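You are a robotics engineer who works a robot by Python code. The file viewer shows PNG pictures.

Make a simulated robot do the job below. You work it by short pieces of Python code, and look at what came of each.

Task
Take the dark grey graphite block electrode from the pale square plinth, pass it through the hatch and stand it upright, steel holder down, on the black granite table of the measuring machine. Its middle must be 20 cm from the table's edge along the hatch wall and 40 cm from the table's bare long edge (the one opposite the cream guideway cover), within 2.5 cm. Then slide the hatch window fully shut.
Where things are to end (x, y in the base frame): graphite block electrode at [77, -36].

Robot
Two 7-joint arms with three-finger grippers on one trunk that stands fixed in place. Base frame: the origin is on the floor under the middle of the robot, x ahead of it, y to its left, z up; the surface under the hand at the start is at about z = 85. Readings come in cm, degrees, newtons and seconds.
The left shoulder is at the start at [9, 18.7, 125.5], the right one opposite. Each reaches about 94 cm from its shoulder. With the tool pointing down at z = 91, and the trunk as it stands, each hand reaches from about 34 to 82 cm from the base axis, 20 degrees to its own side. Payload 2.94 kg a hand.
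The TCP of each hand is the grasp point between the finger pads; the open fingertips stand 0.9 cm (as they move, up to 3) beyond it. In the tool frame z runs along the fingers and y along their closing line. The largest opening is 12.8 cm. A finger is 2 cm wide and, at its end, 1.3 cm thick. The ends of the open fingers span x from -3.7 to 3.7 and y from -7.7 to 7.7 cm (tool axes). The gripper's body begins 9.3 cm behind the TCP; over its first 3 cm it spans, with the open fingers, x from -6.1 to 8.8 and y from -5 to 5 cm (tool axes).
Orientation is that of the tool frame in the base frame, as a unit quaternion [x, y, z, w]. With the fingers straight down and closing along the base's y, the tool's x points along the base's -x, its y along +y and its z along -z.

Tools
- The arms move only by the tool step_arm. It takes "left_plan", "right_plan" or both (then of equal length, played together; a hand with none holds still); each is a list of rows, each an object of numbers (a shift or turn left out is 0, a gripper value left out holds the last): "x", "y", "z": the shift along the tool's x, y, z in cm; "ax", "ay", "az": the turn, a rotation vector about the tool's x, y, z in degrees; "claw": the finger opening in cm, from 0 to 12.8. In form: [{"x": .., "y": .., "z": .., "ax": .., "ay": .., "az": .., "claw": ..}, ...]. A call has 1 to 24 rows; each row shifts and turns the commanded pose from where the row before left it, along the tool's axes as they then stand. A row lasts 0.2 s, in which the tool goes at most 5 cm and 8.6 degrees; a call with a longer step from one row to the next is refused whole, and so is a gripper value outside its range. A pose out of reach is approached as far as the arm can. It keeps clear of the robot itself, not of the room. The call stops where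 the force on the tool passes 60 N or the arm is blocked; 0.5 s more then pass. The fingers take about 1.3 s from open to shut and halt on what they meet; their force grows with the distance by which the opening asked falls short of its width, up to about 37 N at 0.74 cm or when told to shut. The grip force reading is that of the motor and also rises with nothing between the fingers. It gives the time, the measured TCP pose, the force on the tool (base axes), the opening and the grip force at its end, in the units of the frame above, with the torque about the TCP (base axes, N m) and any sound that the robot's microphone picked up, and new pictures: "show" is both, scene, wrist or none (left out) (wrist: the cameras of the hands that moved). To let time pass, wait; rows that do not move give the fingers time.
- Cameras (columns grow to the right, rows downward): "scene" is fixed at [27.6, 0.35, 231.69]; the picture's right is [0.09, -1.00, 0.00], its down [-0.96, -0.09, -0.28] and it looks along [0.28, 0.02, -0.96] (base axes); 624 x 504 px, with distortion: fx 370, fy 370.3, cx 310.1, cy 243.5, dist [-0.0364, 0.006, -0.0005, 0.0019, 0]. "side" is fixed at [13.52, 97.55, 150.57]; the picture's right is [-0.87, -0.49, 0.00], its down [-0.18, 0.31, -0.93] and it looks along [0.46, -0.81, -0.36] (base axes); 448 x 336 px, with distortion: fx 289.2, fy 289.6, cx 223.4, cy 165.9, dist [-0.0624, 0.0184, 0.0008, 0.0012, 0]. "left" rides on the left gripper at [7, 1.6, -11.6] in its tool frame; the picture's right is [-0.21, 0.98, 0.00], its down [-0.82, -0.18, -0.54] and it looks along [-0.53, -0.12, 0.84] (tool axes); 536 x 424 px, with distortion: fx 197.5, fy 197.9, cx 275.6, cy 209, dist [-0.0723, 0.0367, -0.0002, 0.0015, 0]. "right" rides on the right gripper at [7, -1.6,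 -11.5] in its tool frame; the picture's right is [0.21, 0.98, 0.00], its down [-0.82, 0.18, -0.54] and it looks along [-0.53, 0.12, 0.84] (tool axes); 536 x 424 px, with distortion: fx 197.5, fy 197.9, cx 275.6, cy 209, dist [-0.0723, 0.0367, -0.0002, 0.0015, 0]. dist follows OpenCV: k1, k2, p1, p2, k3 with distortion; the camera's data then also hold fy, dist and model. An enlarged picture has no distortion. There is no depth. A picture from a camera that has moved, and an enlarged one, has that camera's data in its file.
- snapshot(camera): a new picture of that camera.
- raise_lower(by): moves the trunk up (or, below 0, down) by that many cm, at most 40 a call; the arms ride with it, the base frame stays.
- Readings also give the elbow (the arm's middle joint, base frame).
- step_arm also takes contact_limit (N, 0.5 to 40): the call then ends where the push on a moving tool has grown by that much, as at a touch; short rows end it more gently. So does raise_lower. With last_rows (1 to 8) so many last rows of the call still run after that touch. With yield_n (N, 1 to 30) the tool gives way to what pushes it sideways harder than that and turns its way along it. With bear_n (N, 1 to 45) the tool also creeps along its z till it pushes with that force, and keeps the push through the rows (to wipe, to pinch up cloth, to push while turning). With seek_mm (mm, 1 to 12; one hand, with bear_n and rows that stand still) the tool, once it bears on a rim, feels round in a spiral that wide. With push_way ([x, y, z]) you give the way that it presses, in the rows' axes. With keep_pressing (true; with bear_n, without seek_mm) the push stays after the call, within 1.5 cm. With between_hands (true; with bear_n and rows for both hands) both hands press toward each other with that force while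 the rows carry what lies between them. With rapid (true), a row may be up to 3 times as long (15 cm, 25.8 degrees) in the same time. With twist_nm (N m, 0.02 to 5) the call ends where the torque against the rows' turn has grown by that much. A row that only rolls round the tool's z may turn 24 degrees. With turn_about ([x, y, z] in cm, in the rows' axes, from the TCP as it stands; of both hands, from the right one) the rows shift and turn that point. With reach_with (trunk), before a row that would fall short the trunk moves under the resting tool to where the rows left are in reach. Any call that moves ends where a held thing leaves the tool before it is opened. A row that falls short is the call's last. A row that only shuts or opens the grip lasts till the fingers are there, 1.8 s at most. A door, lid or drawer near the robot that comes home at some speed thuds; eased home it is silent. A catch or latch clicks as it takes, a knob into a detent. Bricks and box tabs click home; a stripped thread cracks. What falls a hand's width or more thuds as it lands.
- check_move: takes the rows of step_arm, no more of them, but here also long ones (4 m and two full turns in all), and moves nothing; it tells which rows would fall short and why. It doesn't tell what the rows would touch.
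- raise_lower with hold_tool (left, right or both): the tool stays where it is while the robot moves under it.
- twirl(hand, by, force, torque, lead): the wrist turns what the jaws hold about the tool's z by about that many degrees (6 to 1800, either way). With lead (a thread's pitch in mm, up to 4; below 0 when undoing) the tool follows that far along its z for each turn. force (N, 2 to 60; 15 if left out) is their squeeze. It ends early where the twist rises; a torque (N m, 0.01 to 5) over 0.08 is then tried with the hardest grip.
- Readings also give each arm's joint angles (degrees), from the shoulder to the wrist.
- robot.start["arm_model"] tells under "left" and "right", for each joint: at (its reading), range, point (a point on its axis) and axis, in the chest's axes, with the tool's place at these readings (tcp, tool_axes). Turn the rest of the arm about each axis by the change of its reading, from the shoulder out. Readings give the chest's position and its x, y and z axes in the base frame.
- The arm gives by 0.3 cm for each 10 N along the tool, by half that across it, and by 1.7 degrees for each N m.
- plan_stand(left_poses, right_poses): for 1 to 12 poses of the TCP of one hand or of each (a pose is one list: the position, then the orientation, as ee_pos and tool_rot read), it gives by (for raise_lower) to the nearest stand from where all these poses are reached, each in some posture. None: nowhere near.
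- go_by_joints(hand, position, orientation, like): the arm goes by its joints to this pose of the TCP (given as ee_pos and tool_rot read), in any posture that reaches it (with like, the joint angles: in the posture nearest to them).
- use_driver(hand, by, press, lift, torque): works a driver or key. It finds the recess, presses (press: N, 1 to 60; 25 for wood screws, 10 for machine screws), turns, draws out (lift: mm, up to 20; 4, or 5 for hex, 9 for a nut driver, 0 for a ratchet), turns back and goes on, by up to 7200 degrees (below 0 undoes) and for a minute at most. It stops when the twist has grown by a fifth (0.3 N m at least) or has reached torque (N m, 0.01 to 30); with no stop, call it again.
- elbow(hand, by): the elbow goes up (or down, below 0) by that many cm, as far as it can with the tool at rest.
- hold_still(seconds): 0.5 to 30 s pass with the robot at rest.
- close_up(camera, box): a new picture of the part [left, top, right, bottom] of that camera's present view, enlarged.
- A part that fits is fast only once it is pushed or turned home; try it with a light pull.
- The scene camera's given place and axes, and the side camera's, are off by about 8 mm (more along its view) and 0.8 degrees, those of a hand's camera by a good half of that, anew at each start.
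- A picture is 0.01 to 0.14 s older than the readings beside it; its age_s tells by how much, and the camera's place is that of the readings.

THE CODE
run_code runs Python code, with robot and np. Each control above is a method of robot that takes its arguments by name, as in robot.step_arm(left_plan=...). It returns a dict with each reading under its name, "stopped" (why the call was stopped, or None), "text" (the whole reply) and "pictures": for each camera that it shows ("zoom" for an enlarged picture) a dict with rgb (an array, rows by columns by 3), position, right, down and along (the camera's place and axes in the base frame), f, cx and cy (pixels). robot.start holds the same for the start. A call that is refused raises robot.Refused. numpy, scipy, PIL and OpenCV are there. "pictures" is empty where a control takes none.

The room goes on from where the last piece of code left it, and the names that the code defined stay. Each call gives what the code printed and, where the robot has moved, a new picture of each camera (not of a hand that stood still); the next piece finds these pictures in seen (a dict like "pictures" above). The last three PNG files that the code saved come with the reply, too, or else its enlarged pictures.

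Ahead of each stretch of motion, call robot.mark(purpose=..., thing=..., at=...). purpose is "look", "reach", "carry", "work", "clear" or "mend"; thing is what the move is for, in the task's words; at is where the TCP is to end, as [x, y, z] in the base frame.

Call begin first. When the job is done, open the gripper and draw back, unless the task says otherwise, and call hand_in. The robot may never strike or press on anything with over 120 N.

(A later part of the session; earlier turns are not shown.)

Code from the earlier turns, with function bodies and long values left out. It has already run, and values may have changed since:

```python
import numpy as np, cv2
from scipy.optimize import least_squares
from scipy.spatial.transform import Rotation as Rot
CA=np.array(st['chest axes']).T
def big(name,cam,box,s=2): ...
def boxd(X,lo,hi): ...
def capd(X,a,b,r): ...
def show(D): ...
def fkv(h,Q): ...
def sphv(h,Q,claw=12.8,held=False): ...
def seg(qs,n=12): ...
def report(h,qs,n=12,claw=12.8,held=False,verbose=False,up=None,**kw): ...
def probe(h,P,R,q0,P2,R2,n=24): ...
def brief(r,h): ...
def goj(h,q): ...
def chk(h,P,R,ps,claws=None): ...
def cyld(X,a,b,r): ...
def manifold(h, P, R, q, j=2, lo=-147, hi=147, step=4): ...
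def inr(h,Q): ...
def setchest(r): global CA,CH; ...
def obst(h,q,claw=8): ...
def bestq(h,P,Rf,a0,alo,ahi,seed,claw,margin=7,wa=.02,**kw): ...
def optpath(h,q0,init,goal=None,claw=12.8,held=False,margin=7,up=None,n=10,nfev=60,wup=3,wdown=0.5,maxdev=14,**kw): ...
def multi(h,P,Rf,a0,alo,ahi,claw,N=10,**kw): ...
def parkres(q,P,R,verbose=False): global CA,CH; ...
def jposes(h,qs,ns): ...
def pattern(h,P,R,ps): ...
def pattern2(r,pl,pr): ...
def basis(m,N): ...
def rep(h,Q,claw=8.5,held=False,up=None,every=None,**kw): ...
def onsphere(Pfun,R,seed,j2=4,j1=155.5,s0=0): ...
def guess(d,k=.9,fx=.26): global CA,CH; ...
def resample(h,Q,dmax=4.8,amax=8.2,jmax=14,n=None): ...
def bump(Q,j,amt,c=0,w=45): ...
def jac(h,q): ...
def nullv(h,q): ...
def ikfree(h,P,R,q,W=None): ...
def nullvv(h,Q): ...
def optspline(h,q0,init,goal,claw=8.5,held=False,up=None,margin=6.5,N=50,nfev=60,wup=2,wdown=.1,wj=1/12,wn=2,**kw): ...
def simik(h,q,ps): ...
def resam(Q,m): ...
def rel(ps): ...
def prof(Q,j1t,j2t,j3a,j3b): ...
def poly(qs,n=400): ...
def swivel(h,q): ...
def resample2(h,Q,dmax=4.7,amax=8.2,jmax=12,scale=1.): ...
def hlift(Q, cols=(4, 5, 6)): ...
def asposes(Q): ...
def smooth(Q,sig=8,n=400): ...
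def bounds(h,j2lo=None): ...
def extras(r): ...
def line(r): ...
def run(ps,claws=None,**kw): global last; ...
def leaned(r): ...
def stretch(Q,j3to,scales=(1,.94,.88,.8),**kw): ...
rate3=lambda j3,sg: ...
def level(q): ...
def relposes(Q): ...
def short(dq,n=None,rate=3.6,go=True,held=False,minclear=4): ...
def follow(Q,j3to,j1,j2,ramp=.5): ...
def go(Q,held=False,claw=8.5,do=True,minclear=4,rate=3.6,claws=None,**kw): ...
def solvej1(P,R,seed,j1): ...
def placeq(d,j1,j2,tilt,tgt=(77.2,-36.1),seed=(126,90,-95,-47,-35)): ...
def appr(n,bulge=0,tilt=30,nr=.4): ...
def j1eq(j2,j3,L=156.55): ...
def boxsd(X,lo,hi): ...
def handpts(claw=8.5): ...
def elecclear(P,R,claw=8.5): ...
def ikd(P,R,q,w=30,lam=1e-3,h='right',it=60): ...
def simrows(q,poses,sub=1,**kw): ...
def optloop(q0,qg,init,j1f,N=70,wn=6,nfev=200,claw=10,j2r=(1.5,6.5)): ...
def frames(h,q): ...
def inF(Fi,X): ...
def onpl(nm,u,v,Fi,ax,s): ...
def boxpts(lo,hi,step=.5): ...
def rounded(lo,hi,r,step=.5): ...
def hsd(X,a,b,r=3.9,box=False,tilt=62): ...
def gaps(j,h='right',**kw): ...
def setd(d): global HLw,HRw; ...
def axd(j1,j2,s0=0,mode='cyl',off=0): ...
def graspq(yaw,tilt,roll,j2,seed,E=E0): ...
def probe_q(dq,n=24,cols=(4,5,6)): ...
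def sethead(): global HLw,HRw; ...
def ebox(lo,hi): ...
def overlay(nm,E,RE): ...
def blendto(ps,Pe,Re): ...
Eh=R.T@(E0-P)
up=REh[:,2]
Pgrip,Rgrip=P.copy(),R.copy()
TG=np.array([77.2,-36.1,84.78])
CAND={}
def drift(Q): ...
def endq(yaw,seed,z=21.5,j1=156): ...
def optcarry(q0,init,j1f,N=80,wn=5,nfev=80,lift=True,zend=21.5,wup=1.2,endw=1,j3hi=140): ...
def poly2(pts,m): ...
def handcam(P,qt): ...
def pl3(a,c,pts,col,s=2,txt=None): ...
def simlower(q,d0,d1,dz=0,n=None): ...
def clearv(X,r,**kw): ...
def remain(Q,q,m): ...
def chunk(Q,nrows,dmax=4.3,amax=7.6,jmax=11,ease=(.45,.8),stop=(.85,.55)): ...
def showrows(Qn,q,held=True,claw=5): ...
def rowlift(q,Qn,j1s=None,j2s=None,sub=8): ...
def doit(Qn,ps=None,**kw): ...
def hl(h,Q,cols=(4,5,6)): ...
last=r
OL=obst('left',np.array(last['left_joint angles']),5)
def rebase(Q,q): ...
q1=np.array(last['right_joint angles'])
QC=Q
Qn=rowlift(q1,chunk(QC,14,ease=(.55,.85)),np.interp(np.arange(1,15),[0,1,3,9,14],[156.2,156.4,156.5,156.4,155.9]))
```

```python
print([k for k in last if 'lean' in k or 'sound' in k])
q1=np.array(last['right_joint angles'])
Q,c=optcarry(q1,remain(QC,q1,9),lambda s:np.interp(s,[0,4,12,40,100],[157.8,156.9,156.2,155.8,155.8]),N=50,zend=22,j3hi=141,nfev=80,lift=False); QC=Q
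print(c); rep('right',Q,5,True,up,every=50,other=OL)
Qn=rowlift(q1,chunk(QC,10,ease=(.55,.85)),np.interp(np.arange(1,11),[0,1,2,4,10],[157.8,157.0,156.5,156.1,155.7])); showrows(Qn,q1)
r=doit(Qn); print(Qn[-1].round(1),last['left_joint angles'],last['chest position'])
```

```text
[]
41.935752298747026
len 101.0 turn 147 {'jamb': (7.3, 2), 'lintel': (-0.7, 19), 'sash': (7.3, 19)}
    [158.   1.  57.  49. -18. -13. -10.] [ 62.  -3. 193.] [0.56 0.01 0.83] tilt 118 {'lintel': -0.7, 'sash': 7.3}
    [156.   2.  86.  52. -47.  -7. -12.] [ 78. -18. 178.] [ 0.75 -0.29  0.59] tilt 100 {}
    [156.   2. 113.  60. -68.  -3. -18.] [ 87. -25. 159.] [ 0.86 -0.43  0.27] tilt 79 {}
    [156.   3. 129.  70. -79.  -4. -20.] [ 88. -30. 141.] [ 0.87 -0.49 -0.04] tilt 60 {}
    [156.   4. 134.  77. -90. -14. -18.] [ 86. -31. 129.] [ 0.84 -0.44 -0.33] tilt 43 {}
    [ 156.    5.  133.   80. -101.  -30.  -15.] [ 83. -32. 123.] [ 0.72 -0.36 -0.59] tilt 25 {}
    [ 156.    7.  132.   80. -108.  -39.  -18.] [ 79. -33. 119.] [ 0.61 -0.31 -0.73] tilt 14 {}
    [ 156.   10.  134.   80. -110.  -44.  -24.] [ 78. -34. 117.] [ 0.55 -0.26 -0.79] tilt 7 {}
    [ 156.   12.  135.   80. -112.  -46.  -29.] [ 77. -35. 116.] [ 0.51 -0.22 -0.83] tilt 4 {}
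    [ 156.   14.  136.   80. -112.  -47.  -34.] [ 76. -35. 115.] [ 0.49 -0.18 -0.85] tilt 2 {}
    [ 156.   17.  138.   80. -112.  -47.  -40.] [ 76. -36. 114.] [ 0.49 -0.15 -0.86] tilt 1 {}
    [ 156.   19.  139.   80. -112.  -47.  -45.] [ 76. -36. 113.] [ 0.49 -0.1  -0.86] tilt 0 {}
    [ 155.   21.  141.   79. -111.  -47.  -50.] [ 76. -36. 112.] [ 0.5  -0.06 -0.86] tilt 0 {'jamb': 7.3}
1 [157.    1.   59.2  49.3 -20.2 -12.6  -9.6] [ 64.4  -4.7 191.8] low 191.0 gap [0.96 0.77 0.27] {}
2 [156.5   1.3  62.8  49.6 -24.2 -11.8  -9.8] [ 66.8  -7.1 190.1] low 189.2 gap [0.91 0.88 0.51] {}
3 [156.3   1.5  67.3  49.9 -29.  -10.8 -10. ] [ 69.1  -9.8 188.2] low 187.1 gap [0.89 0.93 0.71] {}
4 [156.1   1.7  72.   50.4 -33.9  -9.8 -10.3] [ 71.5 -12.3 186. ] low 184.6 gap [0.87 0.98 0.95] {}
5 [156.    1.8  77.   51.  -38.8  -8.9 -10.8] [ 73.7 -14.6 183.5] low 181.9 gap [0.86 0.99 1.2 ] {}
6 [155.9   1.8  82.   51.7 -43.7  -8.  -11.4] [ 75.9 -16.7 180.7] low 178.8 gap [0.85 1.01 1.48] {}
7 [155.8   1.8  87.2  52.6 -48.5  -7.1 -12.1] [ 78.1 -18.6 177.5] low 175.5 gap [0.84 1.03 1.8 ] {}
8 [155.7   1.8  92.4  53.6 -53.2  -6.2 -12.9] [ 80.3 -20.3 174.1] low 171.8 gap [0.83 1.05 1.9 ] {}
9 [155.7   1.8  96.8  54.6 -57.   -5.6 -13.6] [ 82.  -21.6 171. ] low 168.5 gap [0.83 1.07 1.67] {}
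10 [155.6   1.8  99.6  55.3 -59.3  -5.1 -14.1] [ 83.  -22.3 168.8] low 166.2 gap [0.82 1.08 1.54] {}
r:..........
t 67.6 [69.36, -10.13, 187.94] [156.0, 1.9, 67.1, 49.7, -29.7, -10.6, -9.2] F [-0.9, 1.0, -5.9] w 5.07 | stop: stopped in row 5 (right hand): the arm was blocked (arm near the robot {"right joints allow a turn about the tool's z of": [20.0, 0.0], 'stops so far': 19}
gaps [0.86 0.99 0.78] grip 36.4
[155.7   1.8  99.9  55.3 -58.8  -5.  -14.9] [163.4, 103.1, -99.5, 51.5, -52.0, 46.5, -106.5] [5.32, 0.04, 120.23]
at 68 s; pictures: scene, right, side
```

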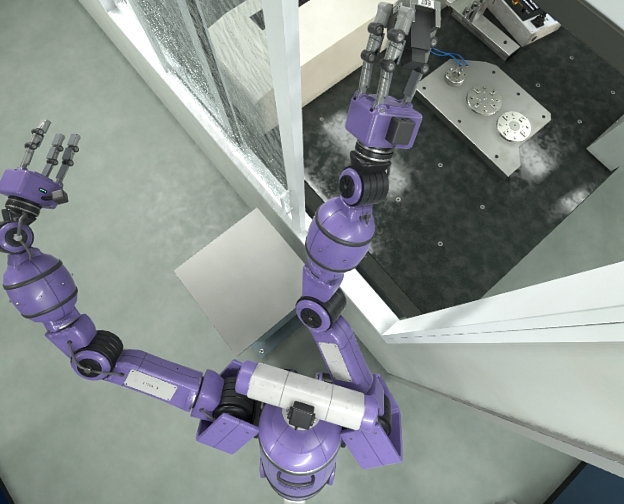

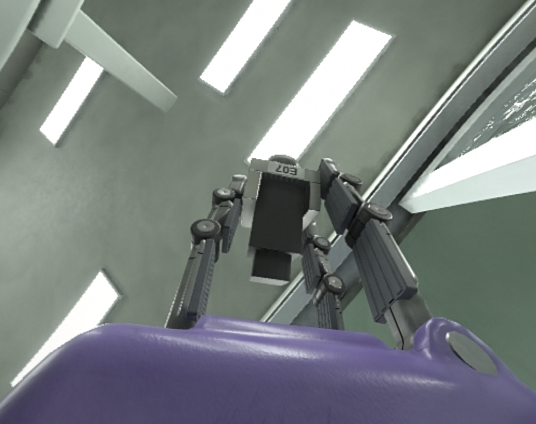

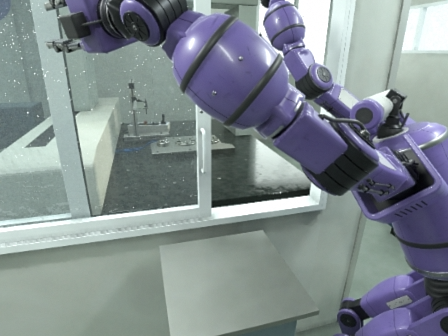

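```python
def optc2(q0,init,j1f,N=50,wn=5,nfev=100,zend=22,wup=.5,j3hi=141,j6w=0,j6sg=-1,j2hi=26,goal=None,held=True,claw=5,extra=None,mg=7,**ckw):
    m=len(init); B=basis(m+1,N)
    def C(x): return np.vstack([q0,x.reshape(m,7)])
    def f(x):
        Q=B@C(x); X,r,P,R=sphv('right',Q,claw,held); D=clearv(X,r,other=OL,skip=('head','plinth','table'),**ckw); D['lintel']=D['lintel']+9
        res=[np.maximum(mg-v.min(1),0)*1.5 for v in D.values()]
        ds=np.linalg.norm(np.diff(P,axis=0),axis=1); s=np.r_[0,np.cumsum(ds)]
        res+=[(Q[:,0]-j1f(s,Q))*2.5,np.maximum(Q[:,1]-j2hi,0),np.maximum(1.8-Q[:,1],0),np.maximum(np.abs(Q[:,5])-103,0),np.maximum(-Q[:,2]-140,0),np.maximum(Q[:,2]-j3hi,0),np.maximum(Q[:,3]-137,0),np.maximum(45-Q[:,3],0),np.maximum(np.abs(Q[:,6])-150,0),np.maximum(np.abs(Q[:,4])-150,0)]
        res+=[(np.diff(Q,axis=0)/12).ravel(),(np.diff(P,axis=0)/5).ravel(),(np.diff(R,axis=0)*4).ravel(),(np.diff(P,2,axis=0)/1.5).ravel(),(np.diff(Q,2,axis=0)/6).ravel()]
        res.append((nullvv('right',(Q[1:]+Q[:-1])/2)*np.diff(Q,axis=0)).sum(1)*wn)
        res.append((((R@up)-[0,0,1])*wup).ravel()); res.append(np.maximum(np.minimum(22,10+s)-j6sg*Q[:,5],0)*j6w)
        res+=goal(Q[-1],P[-1],R[-1]) if goal else [(P[-1]+R[-1]@Eh-TG-[0,0,zend])*5,(R[-1]@up-[0,0,1])*150]
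        if extra: res+=extra(Q,P,R,s)
        return np.concatenate(res)
    s=least_squares(f,np.array(init).ravel(),max_nfev=nfev,x_scale=20); return basis(m+1,600)@C(s.x),s.cost
q1=np.array(last['right_joint angles'])
j1f=lambda s,Q:np.minimum(np.interp(s,[0,10],[156,156.6]),np.interp(Q[:,2],[100,125],[156.6,155.9]))
for nm,kw,pts in (('plain',{},None),('bent',dict(j6w=.5),None),('pos',dict(),[q1,[156,2,100,58,-30,5,0],[156,4,125,72,20,25,60],[156,22,141,79,66,47,125]])):
    Q,c=optc2(q1,remain(QC,q1,9) if pts is None else poly2(pts,9),j1f,**kw); CAND[nm]=Q; print(nm,c,np.abs(drift(Q)).max()); rep('right',Q,5,True,up,every=60,other=OL)
```

```text
plain 14.600120812449594 0.010484397487269058
len 91.0 turn 123 {'jamb': (7.7, 2), 'lintel': (6.2, 19), 'sash': (8.9, 11)}
    [156.   2.  67.  50. -30. -11.  -9.] [ 69. -10. 188.] [ 0.64 -0.13  0.76] tilt 113 {'lintel': 6.2}
    [157.   2.  89.  49. -49.  -6. -11.] [ 79. -15. 178.] [ 0.77 -0.24  0.59] tilt 100 {}
    [156.   2. 108.  52. -64.  -3. -15.] [ 86. -20. 166.] [ 0.86 -0.33  0.39] tilt 87 {}
    [156.   4. 123.  56. -74.  -1. -20.] [ 90. -23. 153.] [ 0.9  -0.38  0.19] tilt 74 {}
    [156.   8. 135.  60. -81.  -1. -25.] [ 92. -26. 142.] [ 0.92 -0.4  -0.01] tilt 61 {}
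    [156.   9. 140.  66. -88.  -7. -25.] [ 91. -29. 134.] [ 0.9  -0.38 -0.2 ] tilt 50 {}
    [156.  10. 139.  72. -95. -16. -23.] [ 88. -31. 128.] [ 0.85 -0.35 -0.4 ] tilt 38 {}
    [ 156.   12.  139.   74. -102.  -27.  -26.] [ 86. -32. 123.] [ 0.77 -0.29 -0.57] tilt 26 {}
    [ 156.   14.  139.   76. -106.  -35.  -31.] [ 82. -34. 119.] [ 0.67 -0.24 -0.7 ] tilt 16 {}
    [ 156.   17.  140.   78. -110.  -40.  -37.] [ 79. -35. 115.] [ 0.58 -0.18 -0.79] tilt 7 {}
    [ 156.   21.  142.   80. -113.  -45.  -45.] [ 76. -36. 112.] [ 0.49 -0.1  -0.86] tilt 0 {}
bent 20.234682709062312 0.12409279329058276
len 96.0 turn 199 {'jamb': (7.6, 2), 'lintel': (6.2, 19)}
    [156.   2.  67.  50. -30. -11.  -9.] [ 69. -10. 188.] [ 0.64 -0.13  0.76] tilt 113 {'lintel': 6.2}
    [157.   2.  82.  63. -39. -22.  -2.] [ 75. -23. 178.] [ 0.8  -0.28  0.53] tilt 101 {}
    [157.   2.  96.  73. -52. -22.   7.] [ 78. -33. 165.] [ 0.85 -0.45  0.28] tilt 91 {}
    [156.   2. 107.  82. -64. -22.  17.] [ 79. -39. 150.] [ 0.83 -0.56  0.  ] tilt 80 {}
    [156.   2. 115.  88. -77. -23.  30.] [ 77. -42. 139.] [ 0.76 -0.61 -0.23] tilt 70 {}
    [156.   2. 114.  91. -95. -34.  35.] [ 73. -43. 132.] [ 0.66 -0.59 -0.47] tilt 53 {}
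    [ 156.    3.  113.   90. -111.  -47.   28.] [ 69. -43. 129.] [ 0.49 -0.55 -0.67] tilt 30 {}
    [ 156.    7.  116.   87. -117.  -52.   10.] [ 69. -43. 125.] [ 0.41 -0.49 -0.77] tilt 13 {}
    [ 156.   10.  123.   84. -119.  -50.  -11.] [ 70. -43. 121.] [ 0.4  -0.42 -0.82] tilt 5 {}
    [ 156.   15.  132.   82. -117.  -47.  -30.] [ 73. -40. 116.] [ 0.44 -0.28 -0.85] tilt 4 {}
    [ 156.   21.  142.   80. -112.  -46.  -47.] [ 76. -36. 112.] [ 0.5  -0.08 -0.86] tilt 0 {}
pos 28.05256953398428 0.019513817313287586
len 87.0 turn 299 {'jamb': (7.0, 2), 'lintel': (6.2, 19)}
    [156.   2.  67.  50. -30. -11.  -9.] [ 69. -10. 188.] [ 0.64 -0.13  0.76] tilt 113 {'lintel': 6.2}
    [157.   2.  89.  51. -28.   3.  -2.] [ 76. -20. 179.] [ 0.66 -0.37  0.66] tilt 116 {}
    [156.   3. 104.  50. -18.  21.   4.] [ 80. -27. 169.] [ 0.62 -0.65  0.44] tilt 120 {}
    [156.   6. 115.  47.  -5.  39.  14.] [ 81. -32. 157.] [ 0.55 -0.83  0.09] tilt 114 {}
    [156.  10. 122.  45.   9.  52.  32.] [ 81. -35. 146.] [ 0.48 -0.83 -0.3 ] tilt 101 {}
    [156.  15. 128.  46.  21.  60.  51.] [ 80. -37. 137.] [ 0.42 -0.68 -0.61] tilt 82 {}
    [156.  19. 132.  50.  33.  62.  69.] [ 79. -37. 130.] [ 0.4  -0.46 -0.79] tilt 62 {}
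    [156.  21. 135.  57.  43.  60.  86.] [ 79. -37. 124.] [ 0.41 -0.29 -0.86] tilt 44 {'jamb': 7.2}
    [156.  22. 137.  64.  52.  56. 101.] [ 78. -37. 120.] [ 0.44 -0.17 -0.88] tilt 28 {'jamb': 7.0}
    [156.  22. 139.  72.  60.  51. 115.] [ 77. -36. 116.] [ 0.47 -0.11 -0.88] tilt 14 {'jamb': 7.1}
    [156.  22. 142.  79.  69.  47. 127.] [ 76. -36. 112.] [ 0.5  -0.05 -0.86] tilt 0 {'jamb': 7.0}
at 68 s; pictures: none, as the robot has not moved
```

```python
QC=CAND['bent']
Qn=rowlift(q1,chunk(QC,14,ease=(.55,.85)),np.interp(np.arange(1,15),[0,1,3,14],[156.0,156.3,156.6,156.7])); print(Qn[::3].round(1))
r=doit(Qn); print(Qn[-1].round(1),last['left_joint angles'],last['chest position'])
```

```text
[[156.3   1.9  69.2  52.1 -30.5 -13.9  -8.8]
 [156.6   1.8  80.   61.5 -37.  -21.6  -3.8]
 [156.6   1.8  90.8  68.9 -46.3 -21.9   3.6]
 [156.7   1.8 100.5  76.1 -56.4 -22.3  10.7]
 [156.7   1.9 109.   83.  -66.6 -22.   19.9]]
r:..............
t 71.6 [78.73, -40.27, 145.89] [156.3, 1.6, 110.4, 84.0, -69.0, -21.7, 23.0] F [0.2, 1.0, -6.8] w 5.07 | stop: None {"right joints allow a turn about the tool's z of": [0.0, 0.0], 'stops so far': 19}
gaps [0.9  0.94 0.84] grip 36.9
[156.7   1.9 110.6  84.3 -68.8 -21.9  22.2] [163.3, 103.1, -99.5, 51.6, -52.0, 46.4, -106.5] [5.41, -0.07, 120.4]
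at 72 s; pictures: scene, right, side
```

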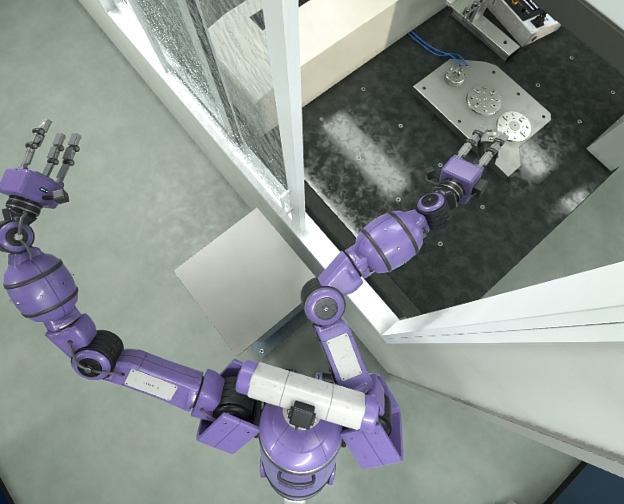

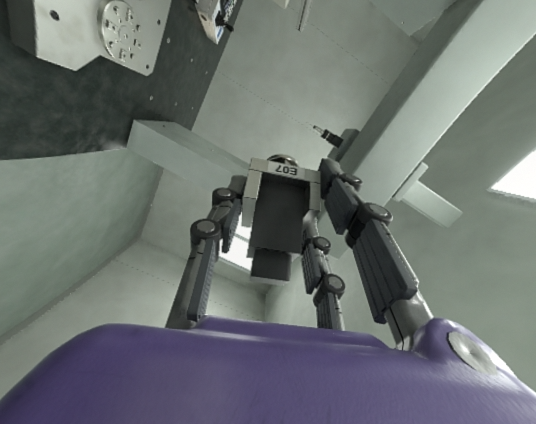

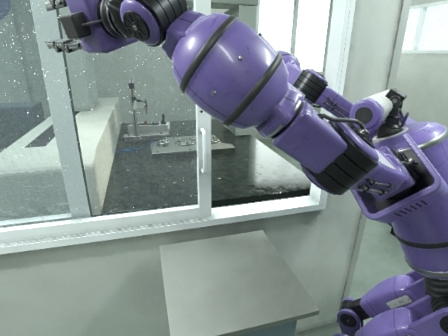

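```python
q1=np.array(last['right_joint angles'])
j1f=lambda s,Q:156.3+0*s
Q,c=optc2(q1,remain(QC,q1,7),j1f,N=36,j6w=.5,j3hi=142,zend=22.5); QC=Q; print(c,np.abs(drift(Q)).max()); rep('right',Q,5,True,up,every=100,other=OL)
Qn=chunk(QC,24,ease=(.55,.85),stop=(.8,.5,.25)); showrows(Qn,q1)
ps=relposes(Qn); Re=ps[-1][1]; yaw=Rot.from_matrix(Re@Rgrip.T).as_rotvec(degrees=True); print(yaw)
Rp=Rot.from_euler('z',yaw[2],degrees=True).as_matrix()@Rgrip; Pp=TG-Rp@Eh; print(Pp,ps[-1][0])
ps=blendto(ps,Pp+[0,0,22.5],Rp); print(pattern2(last,None,ps))
```

```text
8.020889636570999 0.07001146188513713
len 41.0 turn 134 {'jamb': (7.0, 2)}
    [156.   2. 110.  84. -69. -22.  23.] [ 79. -40. 146.] [ 0.81 -0.58 -0.08] tilt 77 {}
    [156.   2. 113.  88. -91. -29.  36.] [ 75. -43. 137.] [ 0.71 -0.62 -0.34] tilt 61 {}
    [ 156.    3.  111.   88. -109.  -44.   30.] [ 71. -43. 132.] [ 0.55 -0.58 -0.6 ] tilt 36 {}
    [ 156.    6.  114.   86. -118.  -50.   11.] [ 69. -44. 128.] [ 0.43 -0.54 -0.73] tilt 16 {}
    [ 156.   11.  121.   84. -119.  -49.  -11.] [ 70. -44. 123.] [ 0.41 -0.45 -0.79] tilt 7 {}
    [ 156.   16.  131.   82. -117.  -47.  -32.] [ 73. -41. 117.] [ 0.45 -0.29 -0.85] tilt 5 {}
    [ 156.   22.  142.   79. -112.  -47.  -50.] [ 76. -36. 112.] [ 0.5  -0.06 -0.86] tilt 0 {'jamb': 7.0}
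1 [156.4   1.8 112.2  84.8 -74.4 -20.6  27.5] [ 78.3 -41.4 143.8] low 140.4 gap [0.92 0.91 0.73] {}
2 [157.    2.1 114.1  86.6 -83.3 -22.   33. ] [ 77.1 -42.4 140.6] low 137.0 gap [0.98 0.79 0.5 ] {}
3 [157.4   2.2 114.2  88.2 -91.7 -26.7  36. ] [ 75.5 -42.9 137.7] low 133.9 gap [1.01 0.71 0.4 ] {}
4 [157.4   2.3 113.5  89.  -97.9 -31.9  36.4] [ 74.  -43.1 135.7] low 131.7 gap [1.02 0.71 0.41] {}
5 [ 157.3    2.4  112.9   89.1 -103.1  -36.6   35. ] [ 72.7 -43.2 134.1] low 129.8 gap [1.01 0.72 0.45] {}
6 [ 157.3    2.7  112.5   88.8 -107.5  -40.6   32.5] [ 71.5 -43.1 132.8] low 128.2 gap [1.01 0.72 0.48] {}
7 [ 157.3    3.2  112.4   88.2 -111.3  -44.    28.9] [ 70.6 -43.1 131.7] low 126.9 gap [1.01 0.73 0.49] {}
8 [ 157.3    3.8  112.7   87.6 -114.5  -46.7   24.4] [ 69.8 -43.2 130.7] low 125.7 gap [1.01 0.73 0.48] {}
9 [ 157.3    4.7  113.6   86.9 -117.   -48.4   19.1] [ 69.2 -43.4 129.6] low 124.5 gap [1.   0.73 0.45] {}
10 [ 157.2    5.9  114.9   86.4 -118.8  -49.2   12.9] [ 69.  -43.6 128.3] low 123.1 gap [1.   0.73 0.41] {}
11 [ 157.2    7.3  116.7   85.8 -120.   -49.3    6.1] [ 69.1 -43.9 126.9] low 121.7 gap [1.   0.73 0.35] {}
12 [ 157.2    8.9  119.    85.1 -120.6  -49.    -1. ] [ 69.5 -44.  125.3] low 120.1 gap [1.   0.74 0.28] {}
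13 [ 157.2   10.6  121.7   84.4 -120.8  -48.4   -8.2] [ 70.1 -43.9 123.5] low 118.3 gap [1.   0.74 0.2 ] {}
14 [ 157.2   12.5  124.9   83.5 -120.7  -47.7  -15.5] [ 71.  -43.4 121.6] low 116.4 gap [1.   0.75 0.13] {}
15 [ 157.2   14.6  128.4   82.6 -120.1  -46.9  -22.9] [ 72.  -42.6 119.6] low 114.3 gap [1.   0.76 0.06] {}
16 [ 157.3   16.8  132.4   81.6 -119.2  -46.2  -30.3] [ 73.2 -41.3 117.5] low 112.3 gap [ 1.    0.77 -0.  ] {}
17 [ 157.3   19.2  136.7   80.6 -117.8  -45.6  -37.7] [ 74.5 -39.6 115.4] low 110.2 gap [ 1.    0.78 -0.04] {}
18 [ 157.2   21.2  140.5   79.9 -116.5  -45.3  -43.6] [ 75.5 -37.9 113.9] low 108.7 gap [ 1.    0.81 -0.05] {}
19 [ 157.1   22.5  142.9   79.5 -115.5  -45.1  -47.3] [ 76.1 -36.7 112.9] low 107.8 gap [ 0.99  0.82 -0.02] {}
20 [ 157.1   23.2  144.1   79.3 -115.   -45.   -49.1] [ 76.3 -36.1 112.4] low 107.3 gap [ 0.99  0.84 -0.  ] {'jamb': 7.0}
[ -0.03  -0.02 -93.85]
[ 76.4  -36.12  89.91] [ 76.39 -35.88 112.4 ]
r:................xxxx  meet the robot's body short by 2.5 cm and 6.0 degrees
at 72 s; pictures: scene, side
```

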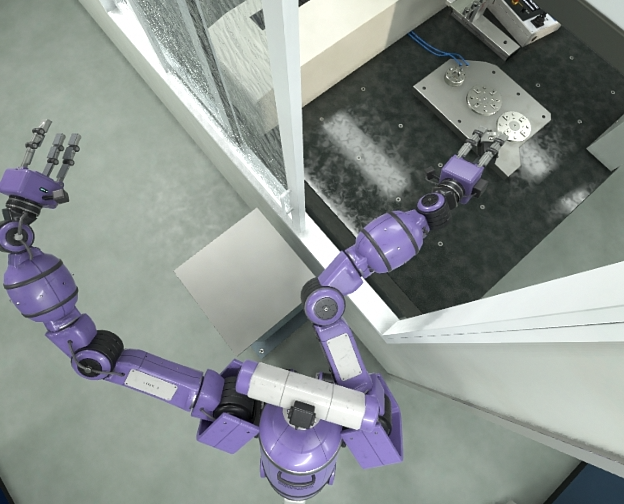

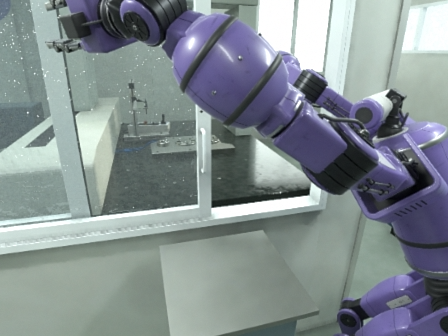

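```python
VAR={}
for zend in (22.5,26,30):
    for e in (155.8,155.0):
        Q,c=optc2(q1,remain(QC,q1,7),lambda s,Q:np.interp(s,[0,12,35],[156.3,156.1,e]),N=36,j6w=.5,j3hi=142,zend=zend)
        Qn=chunk(Q,24,ease=(.3,.45,.6,.75),stop=(.8,.5,.25)); ps=relposes(Qn)
        yaw=Rot.from_matrix(ps[-1][1]@Rgrip.T).as_rotvec(degrees=True)[2]; Rp=Rot.from_euler('z',yaw,degrees=True).as_matrix()@Rgrip; Pp=TG-Rp@Eh
        ps=blendto(ps,Pp+[0,0,zend],Rp); VAR[zend,e]=(Q,Qn,ps,Pp,Rp)
        print(zend,e,simrows(q1,asposes(Qn))[-1].round(1),pattern2(last,None,ps))
```

```text
22.5 155.8 [ 156.4   22.6  142.7   79.1 -112.8  -46.6  -51.2] r:.............x...xxxx  meet the robot's body short by 1.3 cm and 5.0 degrees
22.5 155.0 [ 155.5   21.2  140.9   79.3 -110.8  -47.7  -50.8] r:................xxxxx  meet the robot's body short by 2.0 cm and 5.0 degrees
26 155.8 [ 156.3   19.8  136.4   77.1 -111.2  -52.7  -47.7] r:............x.....x.  meet the robot's body short by 0.9 cm and 4.0 degrees
26 155.0 [ 155.4   18.3  134.7   77.3 -109.7  -53.5  -46. ] r:................xxx.  meet the robot's body short by 1.9 cm and 5.0 degrees
30 155.8 [ 156.2   17.8  130.3   74.1 -110.9  -58.7  -42.1] r:............xx..xxx  meet the robot's body short by 0.5 cm and 2.0 degrees
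30 155.0 [ 155.6   16.7  129.    74.2 -110.3  -59.   -40. ] r:...............xxxx  meet the robot's body short by 0.4 cm and 1.0 degrees
at 72 s; pictures: scene, side
```

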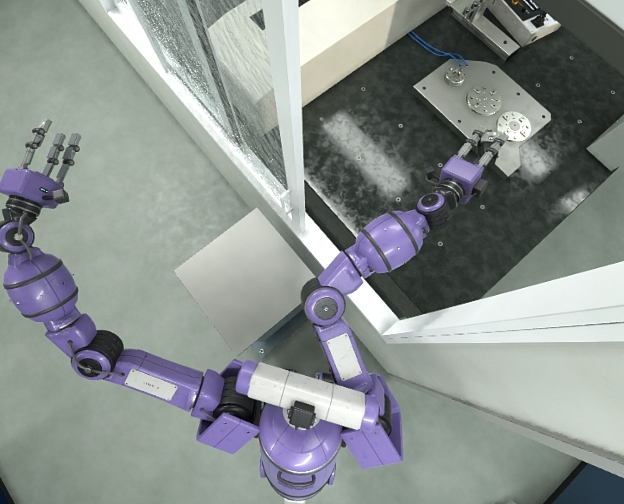

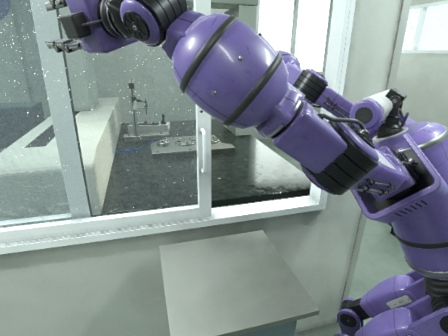

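```python
def J1(d): return 155.7+.40*(d-3)
for d,dc in ((13,23),(15,23),(17,23),(13,26),(16,26),(16,21),(19,22)):
    for yaw in (-45,-30,-15):
        guess(d); qc,c=endq(yaw,[156,15,135,80,-95,-47,-35],dc-d,J1(d)); guess(dc); qd,c=endq(yaw,qc,0,J1(dc)); print(d,dc,yaw,qc.round(0),qd.round(0))
setchest(last)
Qn=VAR[30,155.8][1]
for j2e in (8,10,12,14,18):
    for j3e in (115,125,135):
        Qt=np.vstack([Qn[:10],np.linspace(Qn[9],np.r_[155.6,j2e,j3e,84,-118,-50,0],11)[1:]]); Qt=rowlift(q1,Qt); print(j2e,j3e,Qt[-1].round(0),pattern2(last,None,relposes(Qt)))
```

```text
13 23 -45 [ 160.    9.  131.   82. -122.  -46.    1.] [ 164.    3.  117.   88. -108.  -53.   -9.]
13 23 -30 [ 160.    9.  129.   86. -107.  -47.  -26.] [164.   4. 116.  92. -96. -56. -33.]
13 23 -15 [160.  12. 128.  87. -98. -52. -49.] [164.   7. 115.  93. -89. -62. -54.]
15 23 -45 [ 160.    7.  128.   83. -118.  -47.   -2.] [ 164.    3.  117.   88. -108.  -53.   -9.]
15 23 -30 [ 160.    8.  126.   87. -104.  -49.  -28.] [164.   4. 116.  92. -96. -56. -33.]
15 23 -15 [160.  11. 125.  88. -96. -54. -50.] [164.   7. 115.  93. -89. -62. -54.]
17 23 -45 [ 161.    6.  125.   85. -115.  -49.   -4.] [ 164.    3.  117.   88. -108.  -53.   -9.]
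17 23 -30 [ 161.    7.  123.   88. -102.  -51.  -29.] [164.   4. 116.  92. -96. -56. -33.]
17 23 -15 [161.  10. 123.  90. -94. -56. -51.] [164.   7. 115.  93. -89. -62. -54.]
13 26 -45 [ 160.    8.  127.   80. -120.  -51.    0.] [ 165.    1.  109.   89. -105.  -60.  -10.]
13 26 -30 [ 160.    8.  124.   84. -107.  -53.  -25.] [165.   3. 108.  92. -95. -63. -33.]
13 26 -15 [160.  11. 123.  86. -98. -57. -47.] [165.   6. 107.  93. -88. -69. -52.]
16 26 -45 [ 161.    6.  122.   82. -116.  -53.   -3.] [ 165.    1.  109.   89. -105.  -60.  -10.]
16 26 -30 [ 161.    7.  120.   86. -103.  -55.  -27.] [165.   3. 108.  92. -95. -63. -33.]
16 26 -15 [161.  10. 119.  87. -95. -60. -49.] [165.   6. 107.  93. -88. -69. -52.]
16 21 -45 [ 161.    7.  130.   85. -118.  -44.   -2.] [ 163.    4.  123.   88. -110.  -49.   -7.]
16 21 -30 [ 161.    8.  128.   89. -103.  -47.  -30.] [163.   5. 121.  92. -97. -51. -33.]
16 21 -15 [161.  11. 127.  90. -94. -52. -52.] [163.   9. 121.  93. -90. -57. -54.]
19 22 -45 [ 162.    5.  124.   86. -113.  -49.   -6.] [ 163.    3.  120.   88. -109.  -51.   -8.]
19 22 -30 [ 162.    6.  122.   90. -100.  -51.  -31.] [163.   5. 119.  92. -97. -54. -33.]
19 22 -15 [162.   9. 122.  91. -92. -57. -53.] [163.   8. 118.  93. -89. -60. -54.]
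8 115 [ 156.    8.  115.   84. -111.  -55.   -2.] r:....................
8 125 [ 156.    8.  125.   84. -105.  -60.   -4.] r:....................
8 135 [156.   8. 135.  84. -98. -66.  -5.] r:....................
10 115 [ 156.   10.  115.   84. -111.  -55.   -2.] r:....................
10 125 [ 156.   10.  125.   84. -104.  -61.   -4.] r:....................
10 135 [156.  10. 135.  84. -98. -66.  -5.] r:....................
12 115 [ 156.   12.  115.   84. -111.  -55.   -2.] r:..................x.  meet the robot's body short by 0.4 cm and 1.0 degrees
12 125 [ 156.   12.  125.   84. -104.  -61.   -4.] r:..................x.  meet the robot's body short by 1.2 cm and 2.0 degrees
12 135 [156.  12. 135.  84. -98. -67.  -5.] r:................xxxx  meet the robot's body short by 1.4 cm and 2.0 degrees
14 115 [ 156.   14.  115.   84. -110.  -56.   -3.] r:...............xxxxx  meet the robot's body short by 0.4 cm and 0.0 degrees
14 125 [ 156.   14.  125.   84. -104.  -61.   -4.] r:...............xxxxx  meet the robot's body short by 0.7 cm and 1.0 degrees
14 135 [156.  14. 135.  84. -97. -67.  -5.] r:...............xxxxx  meet the robot's body short by 1.5 cm and 3.0 degrees
18 115 [ 156.   18.  115.   84. -110.  -56.   -3.] r:.............xxxxxxx  meet the robot's body short by 0.9 cm and 1.0 degrees
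18 125 [ 156.   18.  125.   84. -103.  -62.   -4.] r:.............xxxx...  meet the robot's body short by 1.2 cm and 2.0 degrees
18 135 [156.  18. 135.  84. -97. -68.  -5.] r:.............x......  meet the robot's body short by 2.2 cm and 4.0 degrees
at 72 s; pictures: scene, side
```

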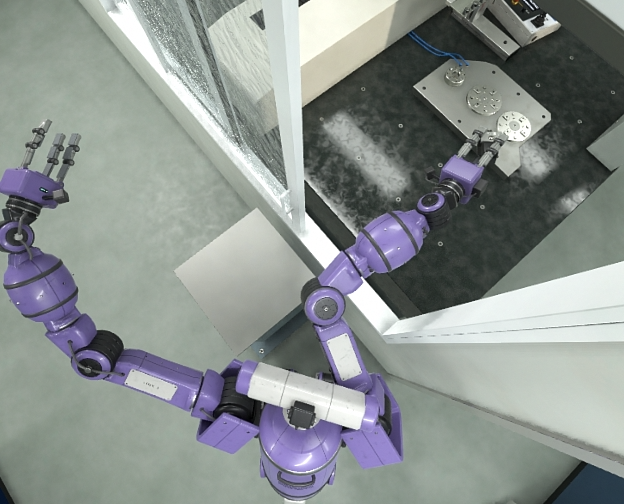

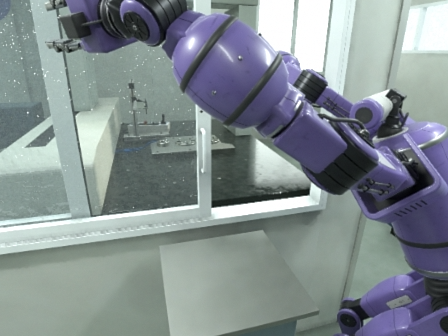

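```python
guess(14); qc,_=endq(-30,[156,15,135,80,-95,-47,-35],9,J1(14))
qb=hlift(np.linspace(qc,qc+[0,-5.5,-13,2,-4,-4,22],40))[-1]; Pb,Rb,_=fkv('right',qb); print(qc.round(1),qb.round(1),Pb.round(1),'tilt',np.degrees(np.arccos((Rb[0]@up)[2])))
setchest(last); qa,c=solvej1(Pb[0]+[0,0,11],Rb[0],qb,155.9); print(qa.round(1),c)
Q,c=optc2(q1,poly2([q1,[156,2,113,88,-91,-29,36],[156,3,112,88,-109,-44,30],qa],6),lambda s,Q:np.interp(s,[0,25],[156.3,155.9]),N=36,j6w=.5,goal=lambda q,P,R:[(q-qa)*[3,3,2,1,1,1,1]]); QC=Q
print(c,np.abs(drift(Q)).max()); Qn=chunk(Q,24,ease=(.3,.45,.6,.75),stop=(.8,.5)); showrows(Qn,q1); print(pattern2(last,None,relposes(Qn)))
```

```text
[ 160.1    8.8  127.5   86.5 -105.8  -48.5  -27.1] [ 160.1    3.3  114.5   88.5 -113.2  -49.8   -3.9] [[ 73.2 -40.4 107.8]] tilt 8.936833080711093
[ 155.9    9.2  130.7   82.  -130.7  -41.4    8.5] 1.1018736615245768e-18
9.348371434441566 0.11589701157079747
1 [156.3   1.7 111.5  84.4 -70.4 -21.3  25.2] [ 78.7 -40.7 144.7] low 141.3 gap [0.9  0.95 0.8 ] {}
2 [156.3   1.8 113.2  85.1 -72.5 -20.7  28.4] [ 78.7 -41.1 142.8] low 139.3 gap [0.9  0.95 0.74] {}
3 [156.3   2.  115.3  86.1 -75.1 -20.3  32.9] [ 78.5 -41.4 140.3] low 136.7 gap [0.91 0.94 0.65] {}
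4 [156.4   2.1 117.7  87.7 -78.3 -20.2  38.5] [ 78.1 -41.8 137.2] low 133.4 gap [0.91 0.92 0.55] {}
5 [156.6   2.3 120.5  90.  -82.6 -21.1  46. ] [ 77.1 -42.1 133.1] low 129.1 gap [0.93 0.88 0.42] {}
6 [156.8   2.4 122.5  92.5 -87.7 -23.6  53.4] [ 75.7 -42.2 129.1] low 124.9 gap [0.96 0.83 0.3 ] {}
7 [157.    2.5 123.2  94.3 -94.4 -28.7  59.8] [ 73.8 -41.9 125.7] low 121.3 gap [0.98 0.79 0.23] {}
8 [ 157.     2.5  122.5   94.8 -101.6  -35.    63. ] [ 71.8 -41.4 123.6] low 119.1 gap [0.98 0.78 0.24] {}
9 [ 157.     2.4  121.2   94.5 -108.1  -41.    63.9] [ 69.9 -41.1 122.6] low 118.0 gap [0.98 0.79 0.28] {}
10 [ 157.     2.4  119.8   93.8 -114.   -46.3   63.1] [ 68.1 -40.9 122.3] low 117.4 gap [0.97 0.8  0.32] {}
11 [ 156.9    2.4  118.8   92.8 -119.3  -50.7   61. ] [ 66.4 -40.9 122.3] low 117.1 gap [0.97 0.8  0.36] {}
12 [ 156.9    2.3  118.1   91.8 -123.8  -53.8   57.8] [ 65.2 -40.8 122.4] low 117.2 gap [0.97 0.81 0.39] {}
13 [ 156.9    2.3  117.9   90.8 -127.4  -55.5   53.5] [ 64.4 -40.9 122.7] low 117.4 gap [0.96 0.82 0.4 ] {}
14 [ 156.9    2.4  118.3   89.8 -130.2  -56.    48.6] [ 64.2 -40.9 122.8] low 117.5 gap [0.96 0.82 0.4 ] {}
15 [ 156.9    2.7  119.    88.9 -132.3  -55.5   43.1] [ 64.5 -41.  122.8] low 117.6 gap [0.96 0.82 0.38] {}
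16 [ 156.8    3.1  120.3   87.9 -133.7  -54.    37.4] [ 65.3 -41.1 122.7] low 117.5 gap [0.96 0.82 0.35] {}
17 [ 156.8    3.8  121.9   87.1 -134.4  -51.7   31.4] [ 66.4 -41.2 122.3] low 117.1 gap [0.96 0.83 0.31] {}
18 [ 156.8    4.8  124.1   86.1 -134.6  -48.6   25. ] [ 67.9 -41.3 121.6] low 116.4 gap [0.95 0.84 0.27] {}
19 [ 156.7    6.5  127.    84.8 -134.1  -45.    18.4] [ 69.9 -41.1 120.6] low 115.4 gap [0.95 0.84 0.22] {}
20 [ 156.7    8.4  130.    83.3 -133.3  -42.1   13. ] [ 71.9 -40.8 119.5] low 114.4 gap [0.94 0.85 0.17] {}
21 [ 156.7    9.9  132.1   82.  -132.6  -40.6    9.6] [ 73.2 -40.4 118.8] low 113.6 gap [0.94 0.86 0.15] {}
r:.....................
at 72 s; pictures: scene, side
```

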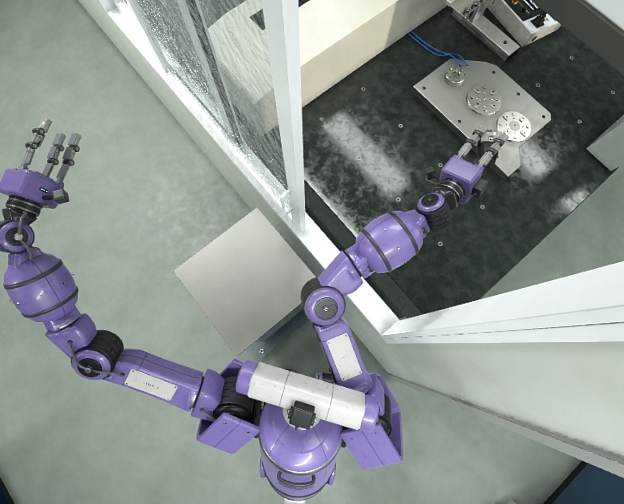

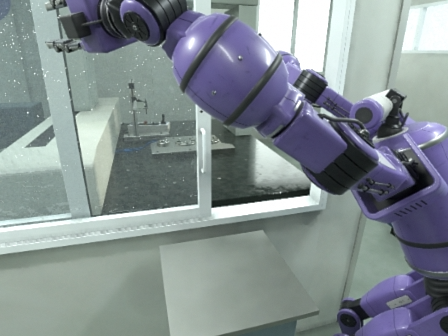

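```python
Qn=rowlift(q1,Qn,Qn[:,0]-np.interp(np.arange(len(Qn)),[3,7],[0,.35]))
r=doit(Qn); print(Qn[-1].round(1),last['left_joint angles'],last['chest position'])
```

```text
r:.....................
t 73.5 [75.76, -42.22, 129.5] [155.5, 1.5, 120.2, 92.8, -84.9, -25.4, 51.3] F [-0.6, 0.3, -5.2] w 5.07 | stop: stopped in row 8 (right hand): the arm was blocked (arm near the robot {"right joints allow a turn about the tool's z of": [40.0, 0.0], 'stops so far': 20}
gaps [0.82 1.12 0.72] grip 36.6
[ 155.5    9.2  130.7   82.1 -129.9  -41.8    8. ] [163.2, 103.2, -99.5, 51.7, -51.9, 46.3, -106.5] [5.4, -0.06, 120.44]
at 74 s; pictures: scene, right, side
```

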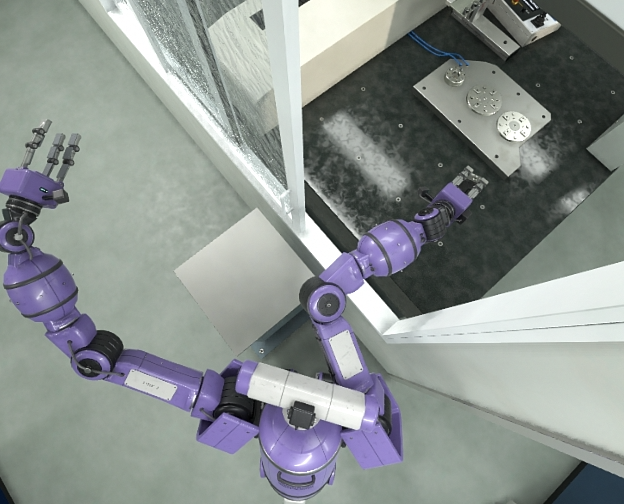

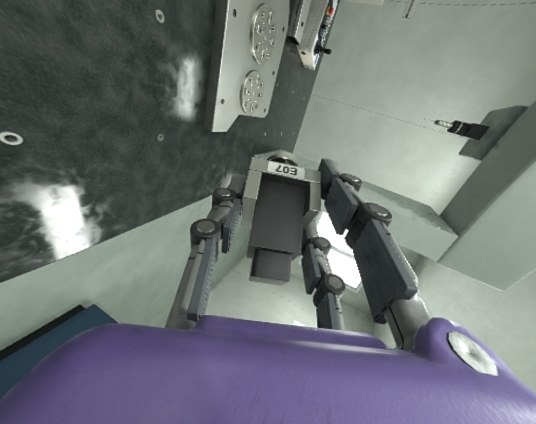

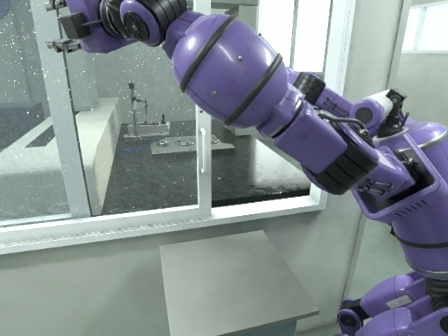

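```python
q1=np.array(last['right_joint angles'])
qa,c=solvej1(Pb[0]+[0,0,11],Rb[0],qb,156.9); print(qa.round(1))
Q,c=optc2(q1,remain(QC,q1,6),lambda s,Q:np.interp(s,[0,2,6,20],[155.5,156.1,156.5,156.9]),N=36,j6w=.5,goal=lambda q,P,R:[(q-qa)*[3,3,1,1,.5,.5,.3]],j2hi=9.5); QC=Q
print(c,np.abs(drift(Q)).max()); Qn=chunk(Q,24,ease=(.5,.75),stop=(.8,.5)); showrows(Qn,q1)
r=doit(Qn); print(Qn[-1].round(1),last['left_joint angles'],last['chest position'])
```

```text
[ 156.9   10.2  132.7   82.  -133.6  -40.2   10.1]
6.722051743457598 0.12659794057983295
1 [156.    1.8 120.6  93.5 -88.2 -27.7  55.3] [ 74.8 -42.2 128.3] low 124.1 gap [0.87 1.01 0.57] {}
2 [156.6   2.1 120.6  94.4 -93.6 -32.   60.3] [ 73.3 -42.  126.6] low 122.3 gap [0.93 0.88 0.41] {}
3 [ 157.     2.3  119.9   95.  -100.8  -38.6   65.1] [ 71.2 -41.5 124.8] low 120.2 gap [0.98 0.78 0.31] {}
4 [ 157.2    2.2  118.8   95.1 -107.4  -45.1   67.8] [ 68.8 -41.  123.5] low 118.7 gap [0.99 0.75 0.3 ] {}
5 [ 157.2    2.1  117.6   94.6 -113.5  -51.1   68.5] [ 66.5 -40.6 122.7] low 117.8 gap [1.   0.74 0.32] {}
6 [ 157.3    2.1  116.6   93.8 -119.1  -56.2   67.5] [ 64.5 -40.3 122.6] low 117.4 gap [1.   0.73 0.34] {}
7 [ 157.3    2.1  115.9   92.6 -124.1  -60.1   65. ] [ 62.9 -40.1 122.8] low 117.5 gap [1.01 0.73 0.36] {}
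8 [ 157.3    2.1  115.4   91.4 -128.4  -62.9   61.4] [ 61.7 -40.1 123.2] low 117.9 gap [1.01 0.72 0.36] {}
9 [ 157.3    2.2  115.3   90.3 -132.1  -64.3   57. ] [ 60.9 -40.3 123.7] low 118.4 gap [1.01 0.71 0.36] {}
10 [ 157.4    2.2  115.4   89.5 -135.   -64.3   51.9] [ 60.6 -40.7 124.2] low 118.9 gap [1.01 0.71 0.35] {}
11 [ 157.3    2.4  116.    88.9 -137.2  -63.    46.4] [ 60.7 -41.2 124.5] low 119.2 gap [1.01 0.71 0.34] {}
12 [ 157.3    2.6  116.9   88.6 -138.6  -60.5   40.7] [ 61.3 -41.8 124.5] low 119.3 gap [1.01 0.72 0.31] {}
13 [ 157.3    3.1  118.4   88.2 -139.2  -57.3   34.9] [ 62.4 -42.3 124.3] low 119.1 gap [1.01 0.72 0.27] {}
14 [ 157.3    3.9  120.5   87.6 -139.1  -53.4   29.1] [ 64.1 -42.7 123.6] low 118.5 gap [1.01 0.72 0.22] {}
15 [ 157.3    5.2  123.3   86.6 -138.3  -49.3   23.2] [ 66.3 -42.6 122.6] low 117.4 gap [1.   0.73 0.15] {}
16 [ 157.2    7.1  127.1   85.  -136.7  -45.1   17.4] [ 69.2 -42.  121.1] low 115.9 gap [1.   0.73 0.08] {}
17 [ 157.2    9.   130.6   83.3 -135.   -41.9   12.8] [ 71.6 -41.1 119.7] low 114.5 gap [1.   0.74 0.03] {}
18 [ 157.2   10.4  133.1   82.  -133.9  -40.1    9.9] [ 73.2 -40.3 118.8] low 113.7 gap [0.99 0.75 0.  ] {}
r:..................
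t 77.6 [73.44, -40.38, 118.7] [155.9, 9.2, 130.5, 82.0, -130.3, -41.3, 7.8] F [-0.5, -0.3, -5.4] w 5.07 | stop: None {"right joints allow a turn about the tool's z of": [0.0, 0.0], 'stops so far': 20}
gaps [0.86 1.04 0.38] grip 37.1
[ 156.9   10.1  132.6   82.  -133.1  -40.4    9.4] [163.5, 103.0, -99.3, 51.3, -52.2, 46.6, -106.4] [5.52, -0.03, 120.26]
at 78 s; pictures: scene, right, side
```

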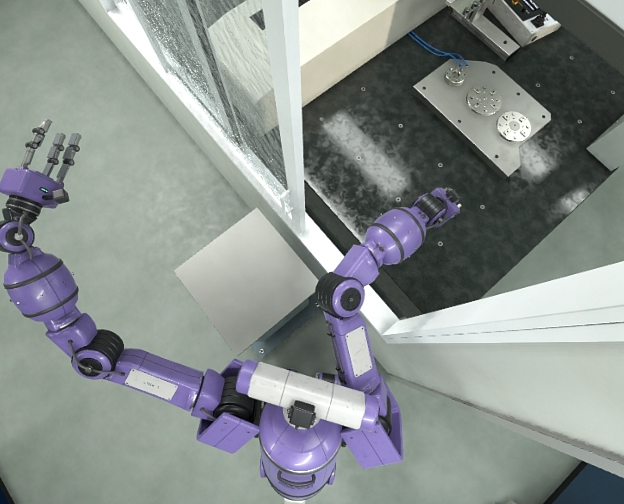

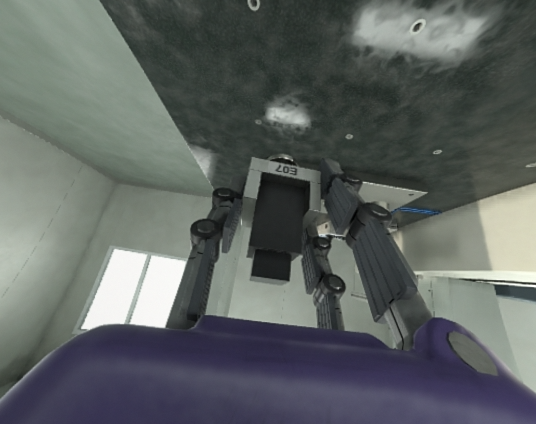

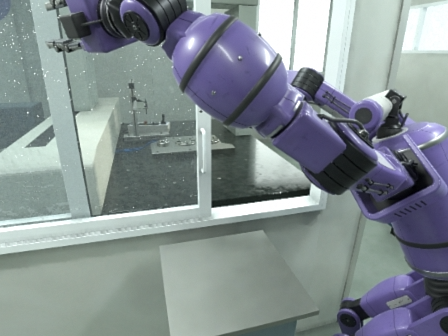

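```python
def dnow(): return 44+last['trunk travel left (down, up)'][0]
def trunk(by,**kw):
    global last
    r=robot.raise_lower(by=by,**kw); last=r; setchest(r); sethead(); line(r); global OL; OL=obst('left',np.array(r['left_joint angles']),5)
    print('  d',round(dnow(),1),'chest',r['chest position'],'pitch',round(np.degrees(np.arcsin(CA[0,2])),1),'gaps',gaps(np.array(r['right_joint angles'])),'left',r['left_joint angles'],r['left_ee_pos']); return r
r=trunk(-2)
```

```text
t 79.0 [73.38, -40.31, 116.86] [156.0, 7.5, 126.9, 83.1, -125.5, -43.1, 4.9] F [-0.2, -0.3, -5.0] w 5.07 | stop: None {'stops so far': 20}
  d 4.9 chest [5.79, 0.06, 118.3] pitch 29.5 gaps [0.81 1.17 0.6 ] left [162.1, 103.8, -94.3, 52.0, -54.9, 47.6, -105.2] [65.91, 62.37, 153.94]
at 79 s; pictures: scene, right, left, side
```

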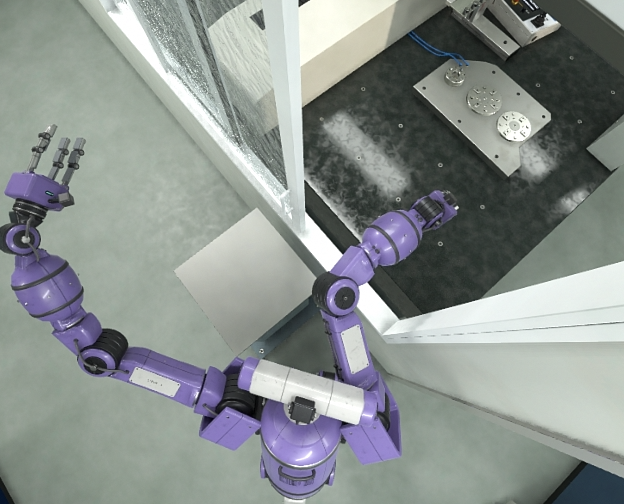

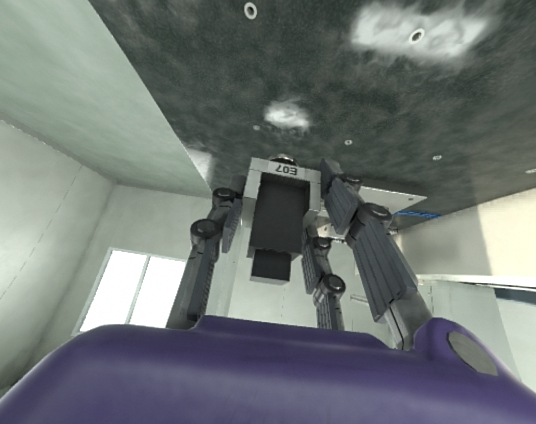

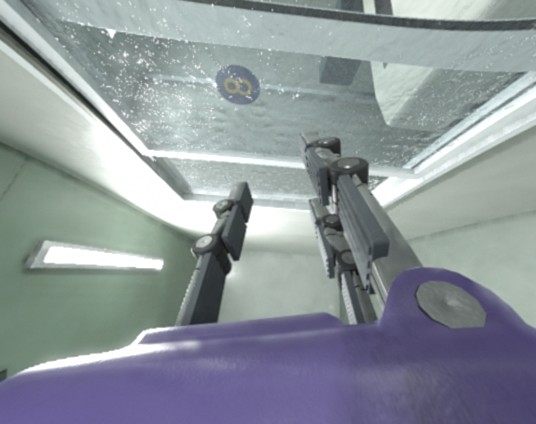

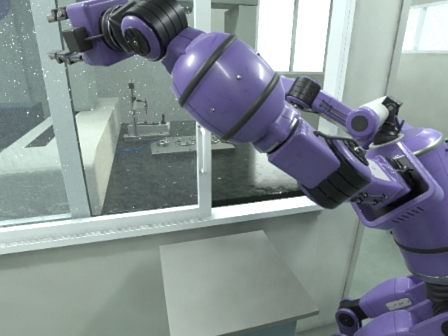

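```python
r=trunk(-4); big('m1_scene','scene',[305,335,415,445],1)
```

```text
t 80.5 [73.33, -40.37, 112.95] [156.2, 5.4, 121.9, 85.1, -119.3, -45.6, 0.8] F [-0.7, 1.7, -5.1] w 5.07 | stop: None {'stops so far': 20}
  d 8.9 chest [6.61, -0.01, 114.56] pitch 32.0 gaps [0.72 1.39 0.98] left [163.2, 105.2, -90.4, 53.8, -58.4, 48.7, -103.4] [65.91, 62.44, 150.0]
at 81 s; pictures: scene, right, left, side, m1_scene.png
```

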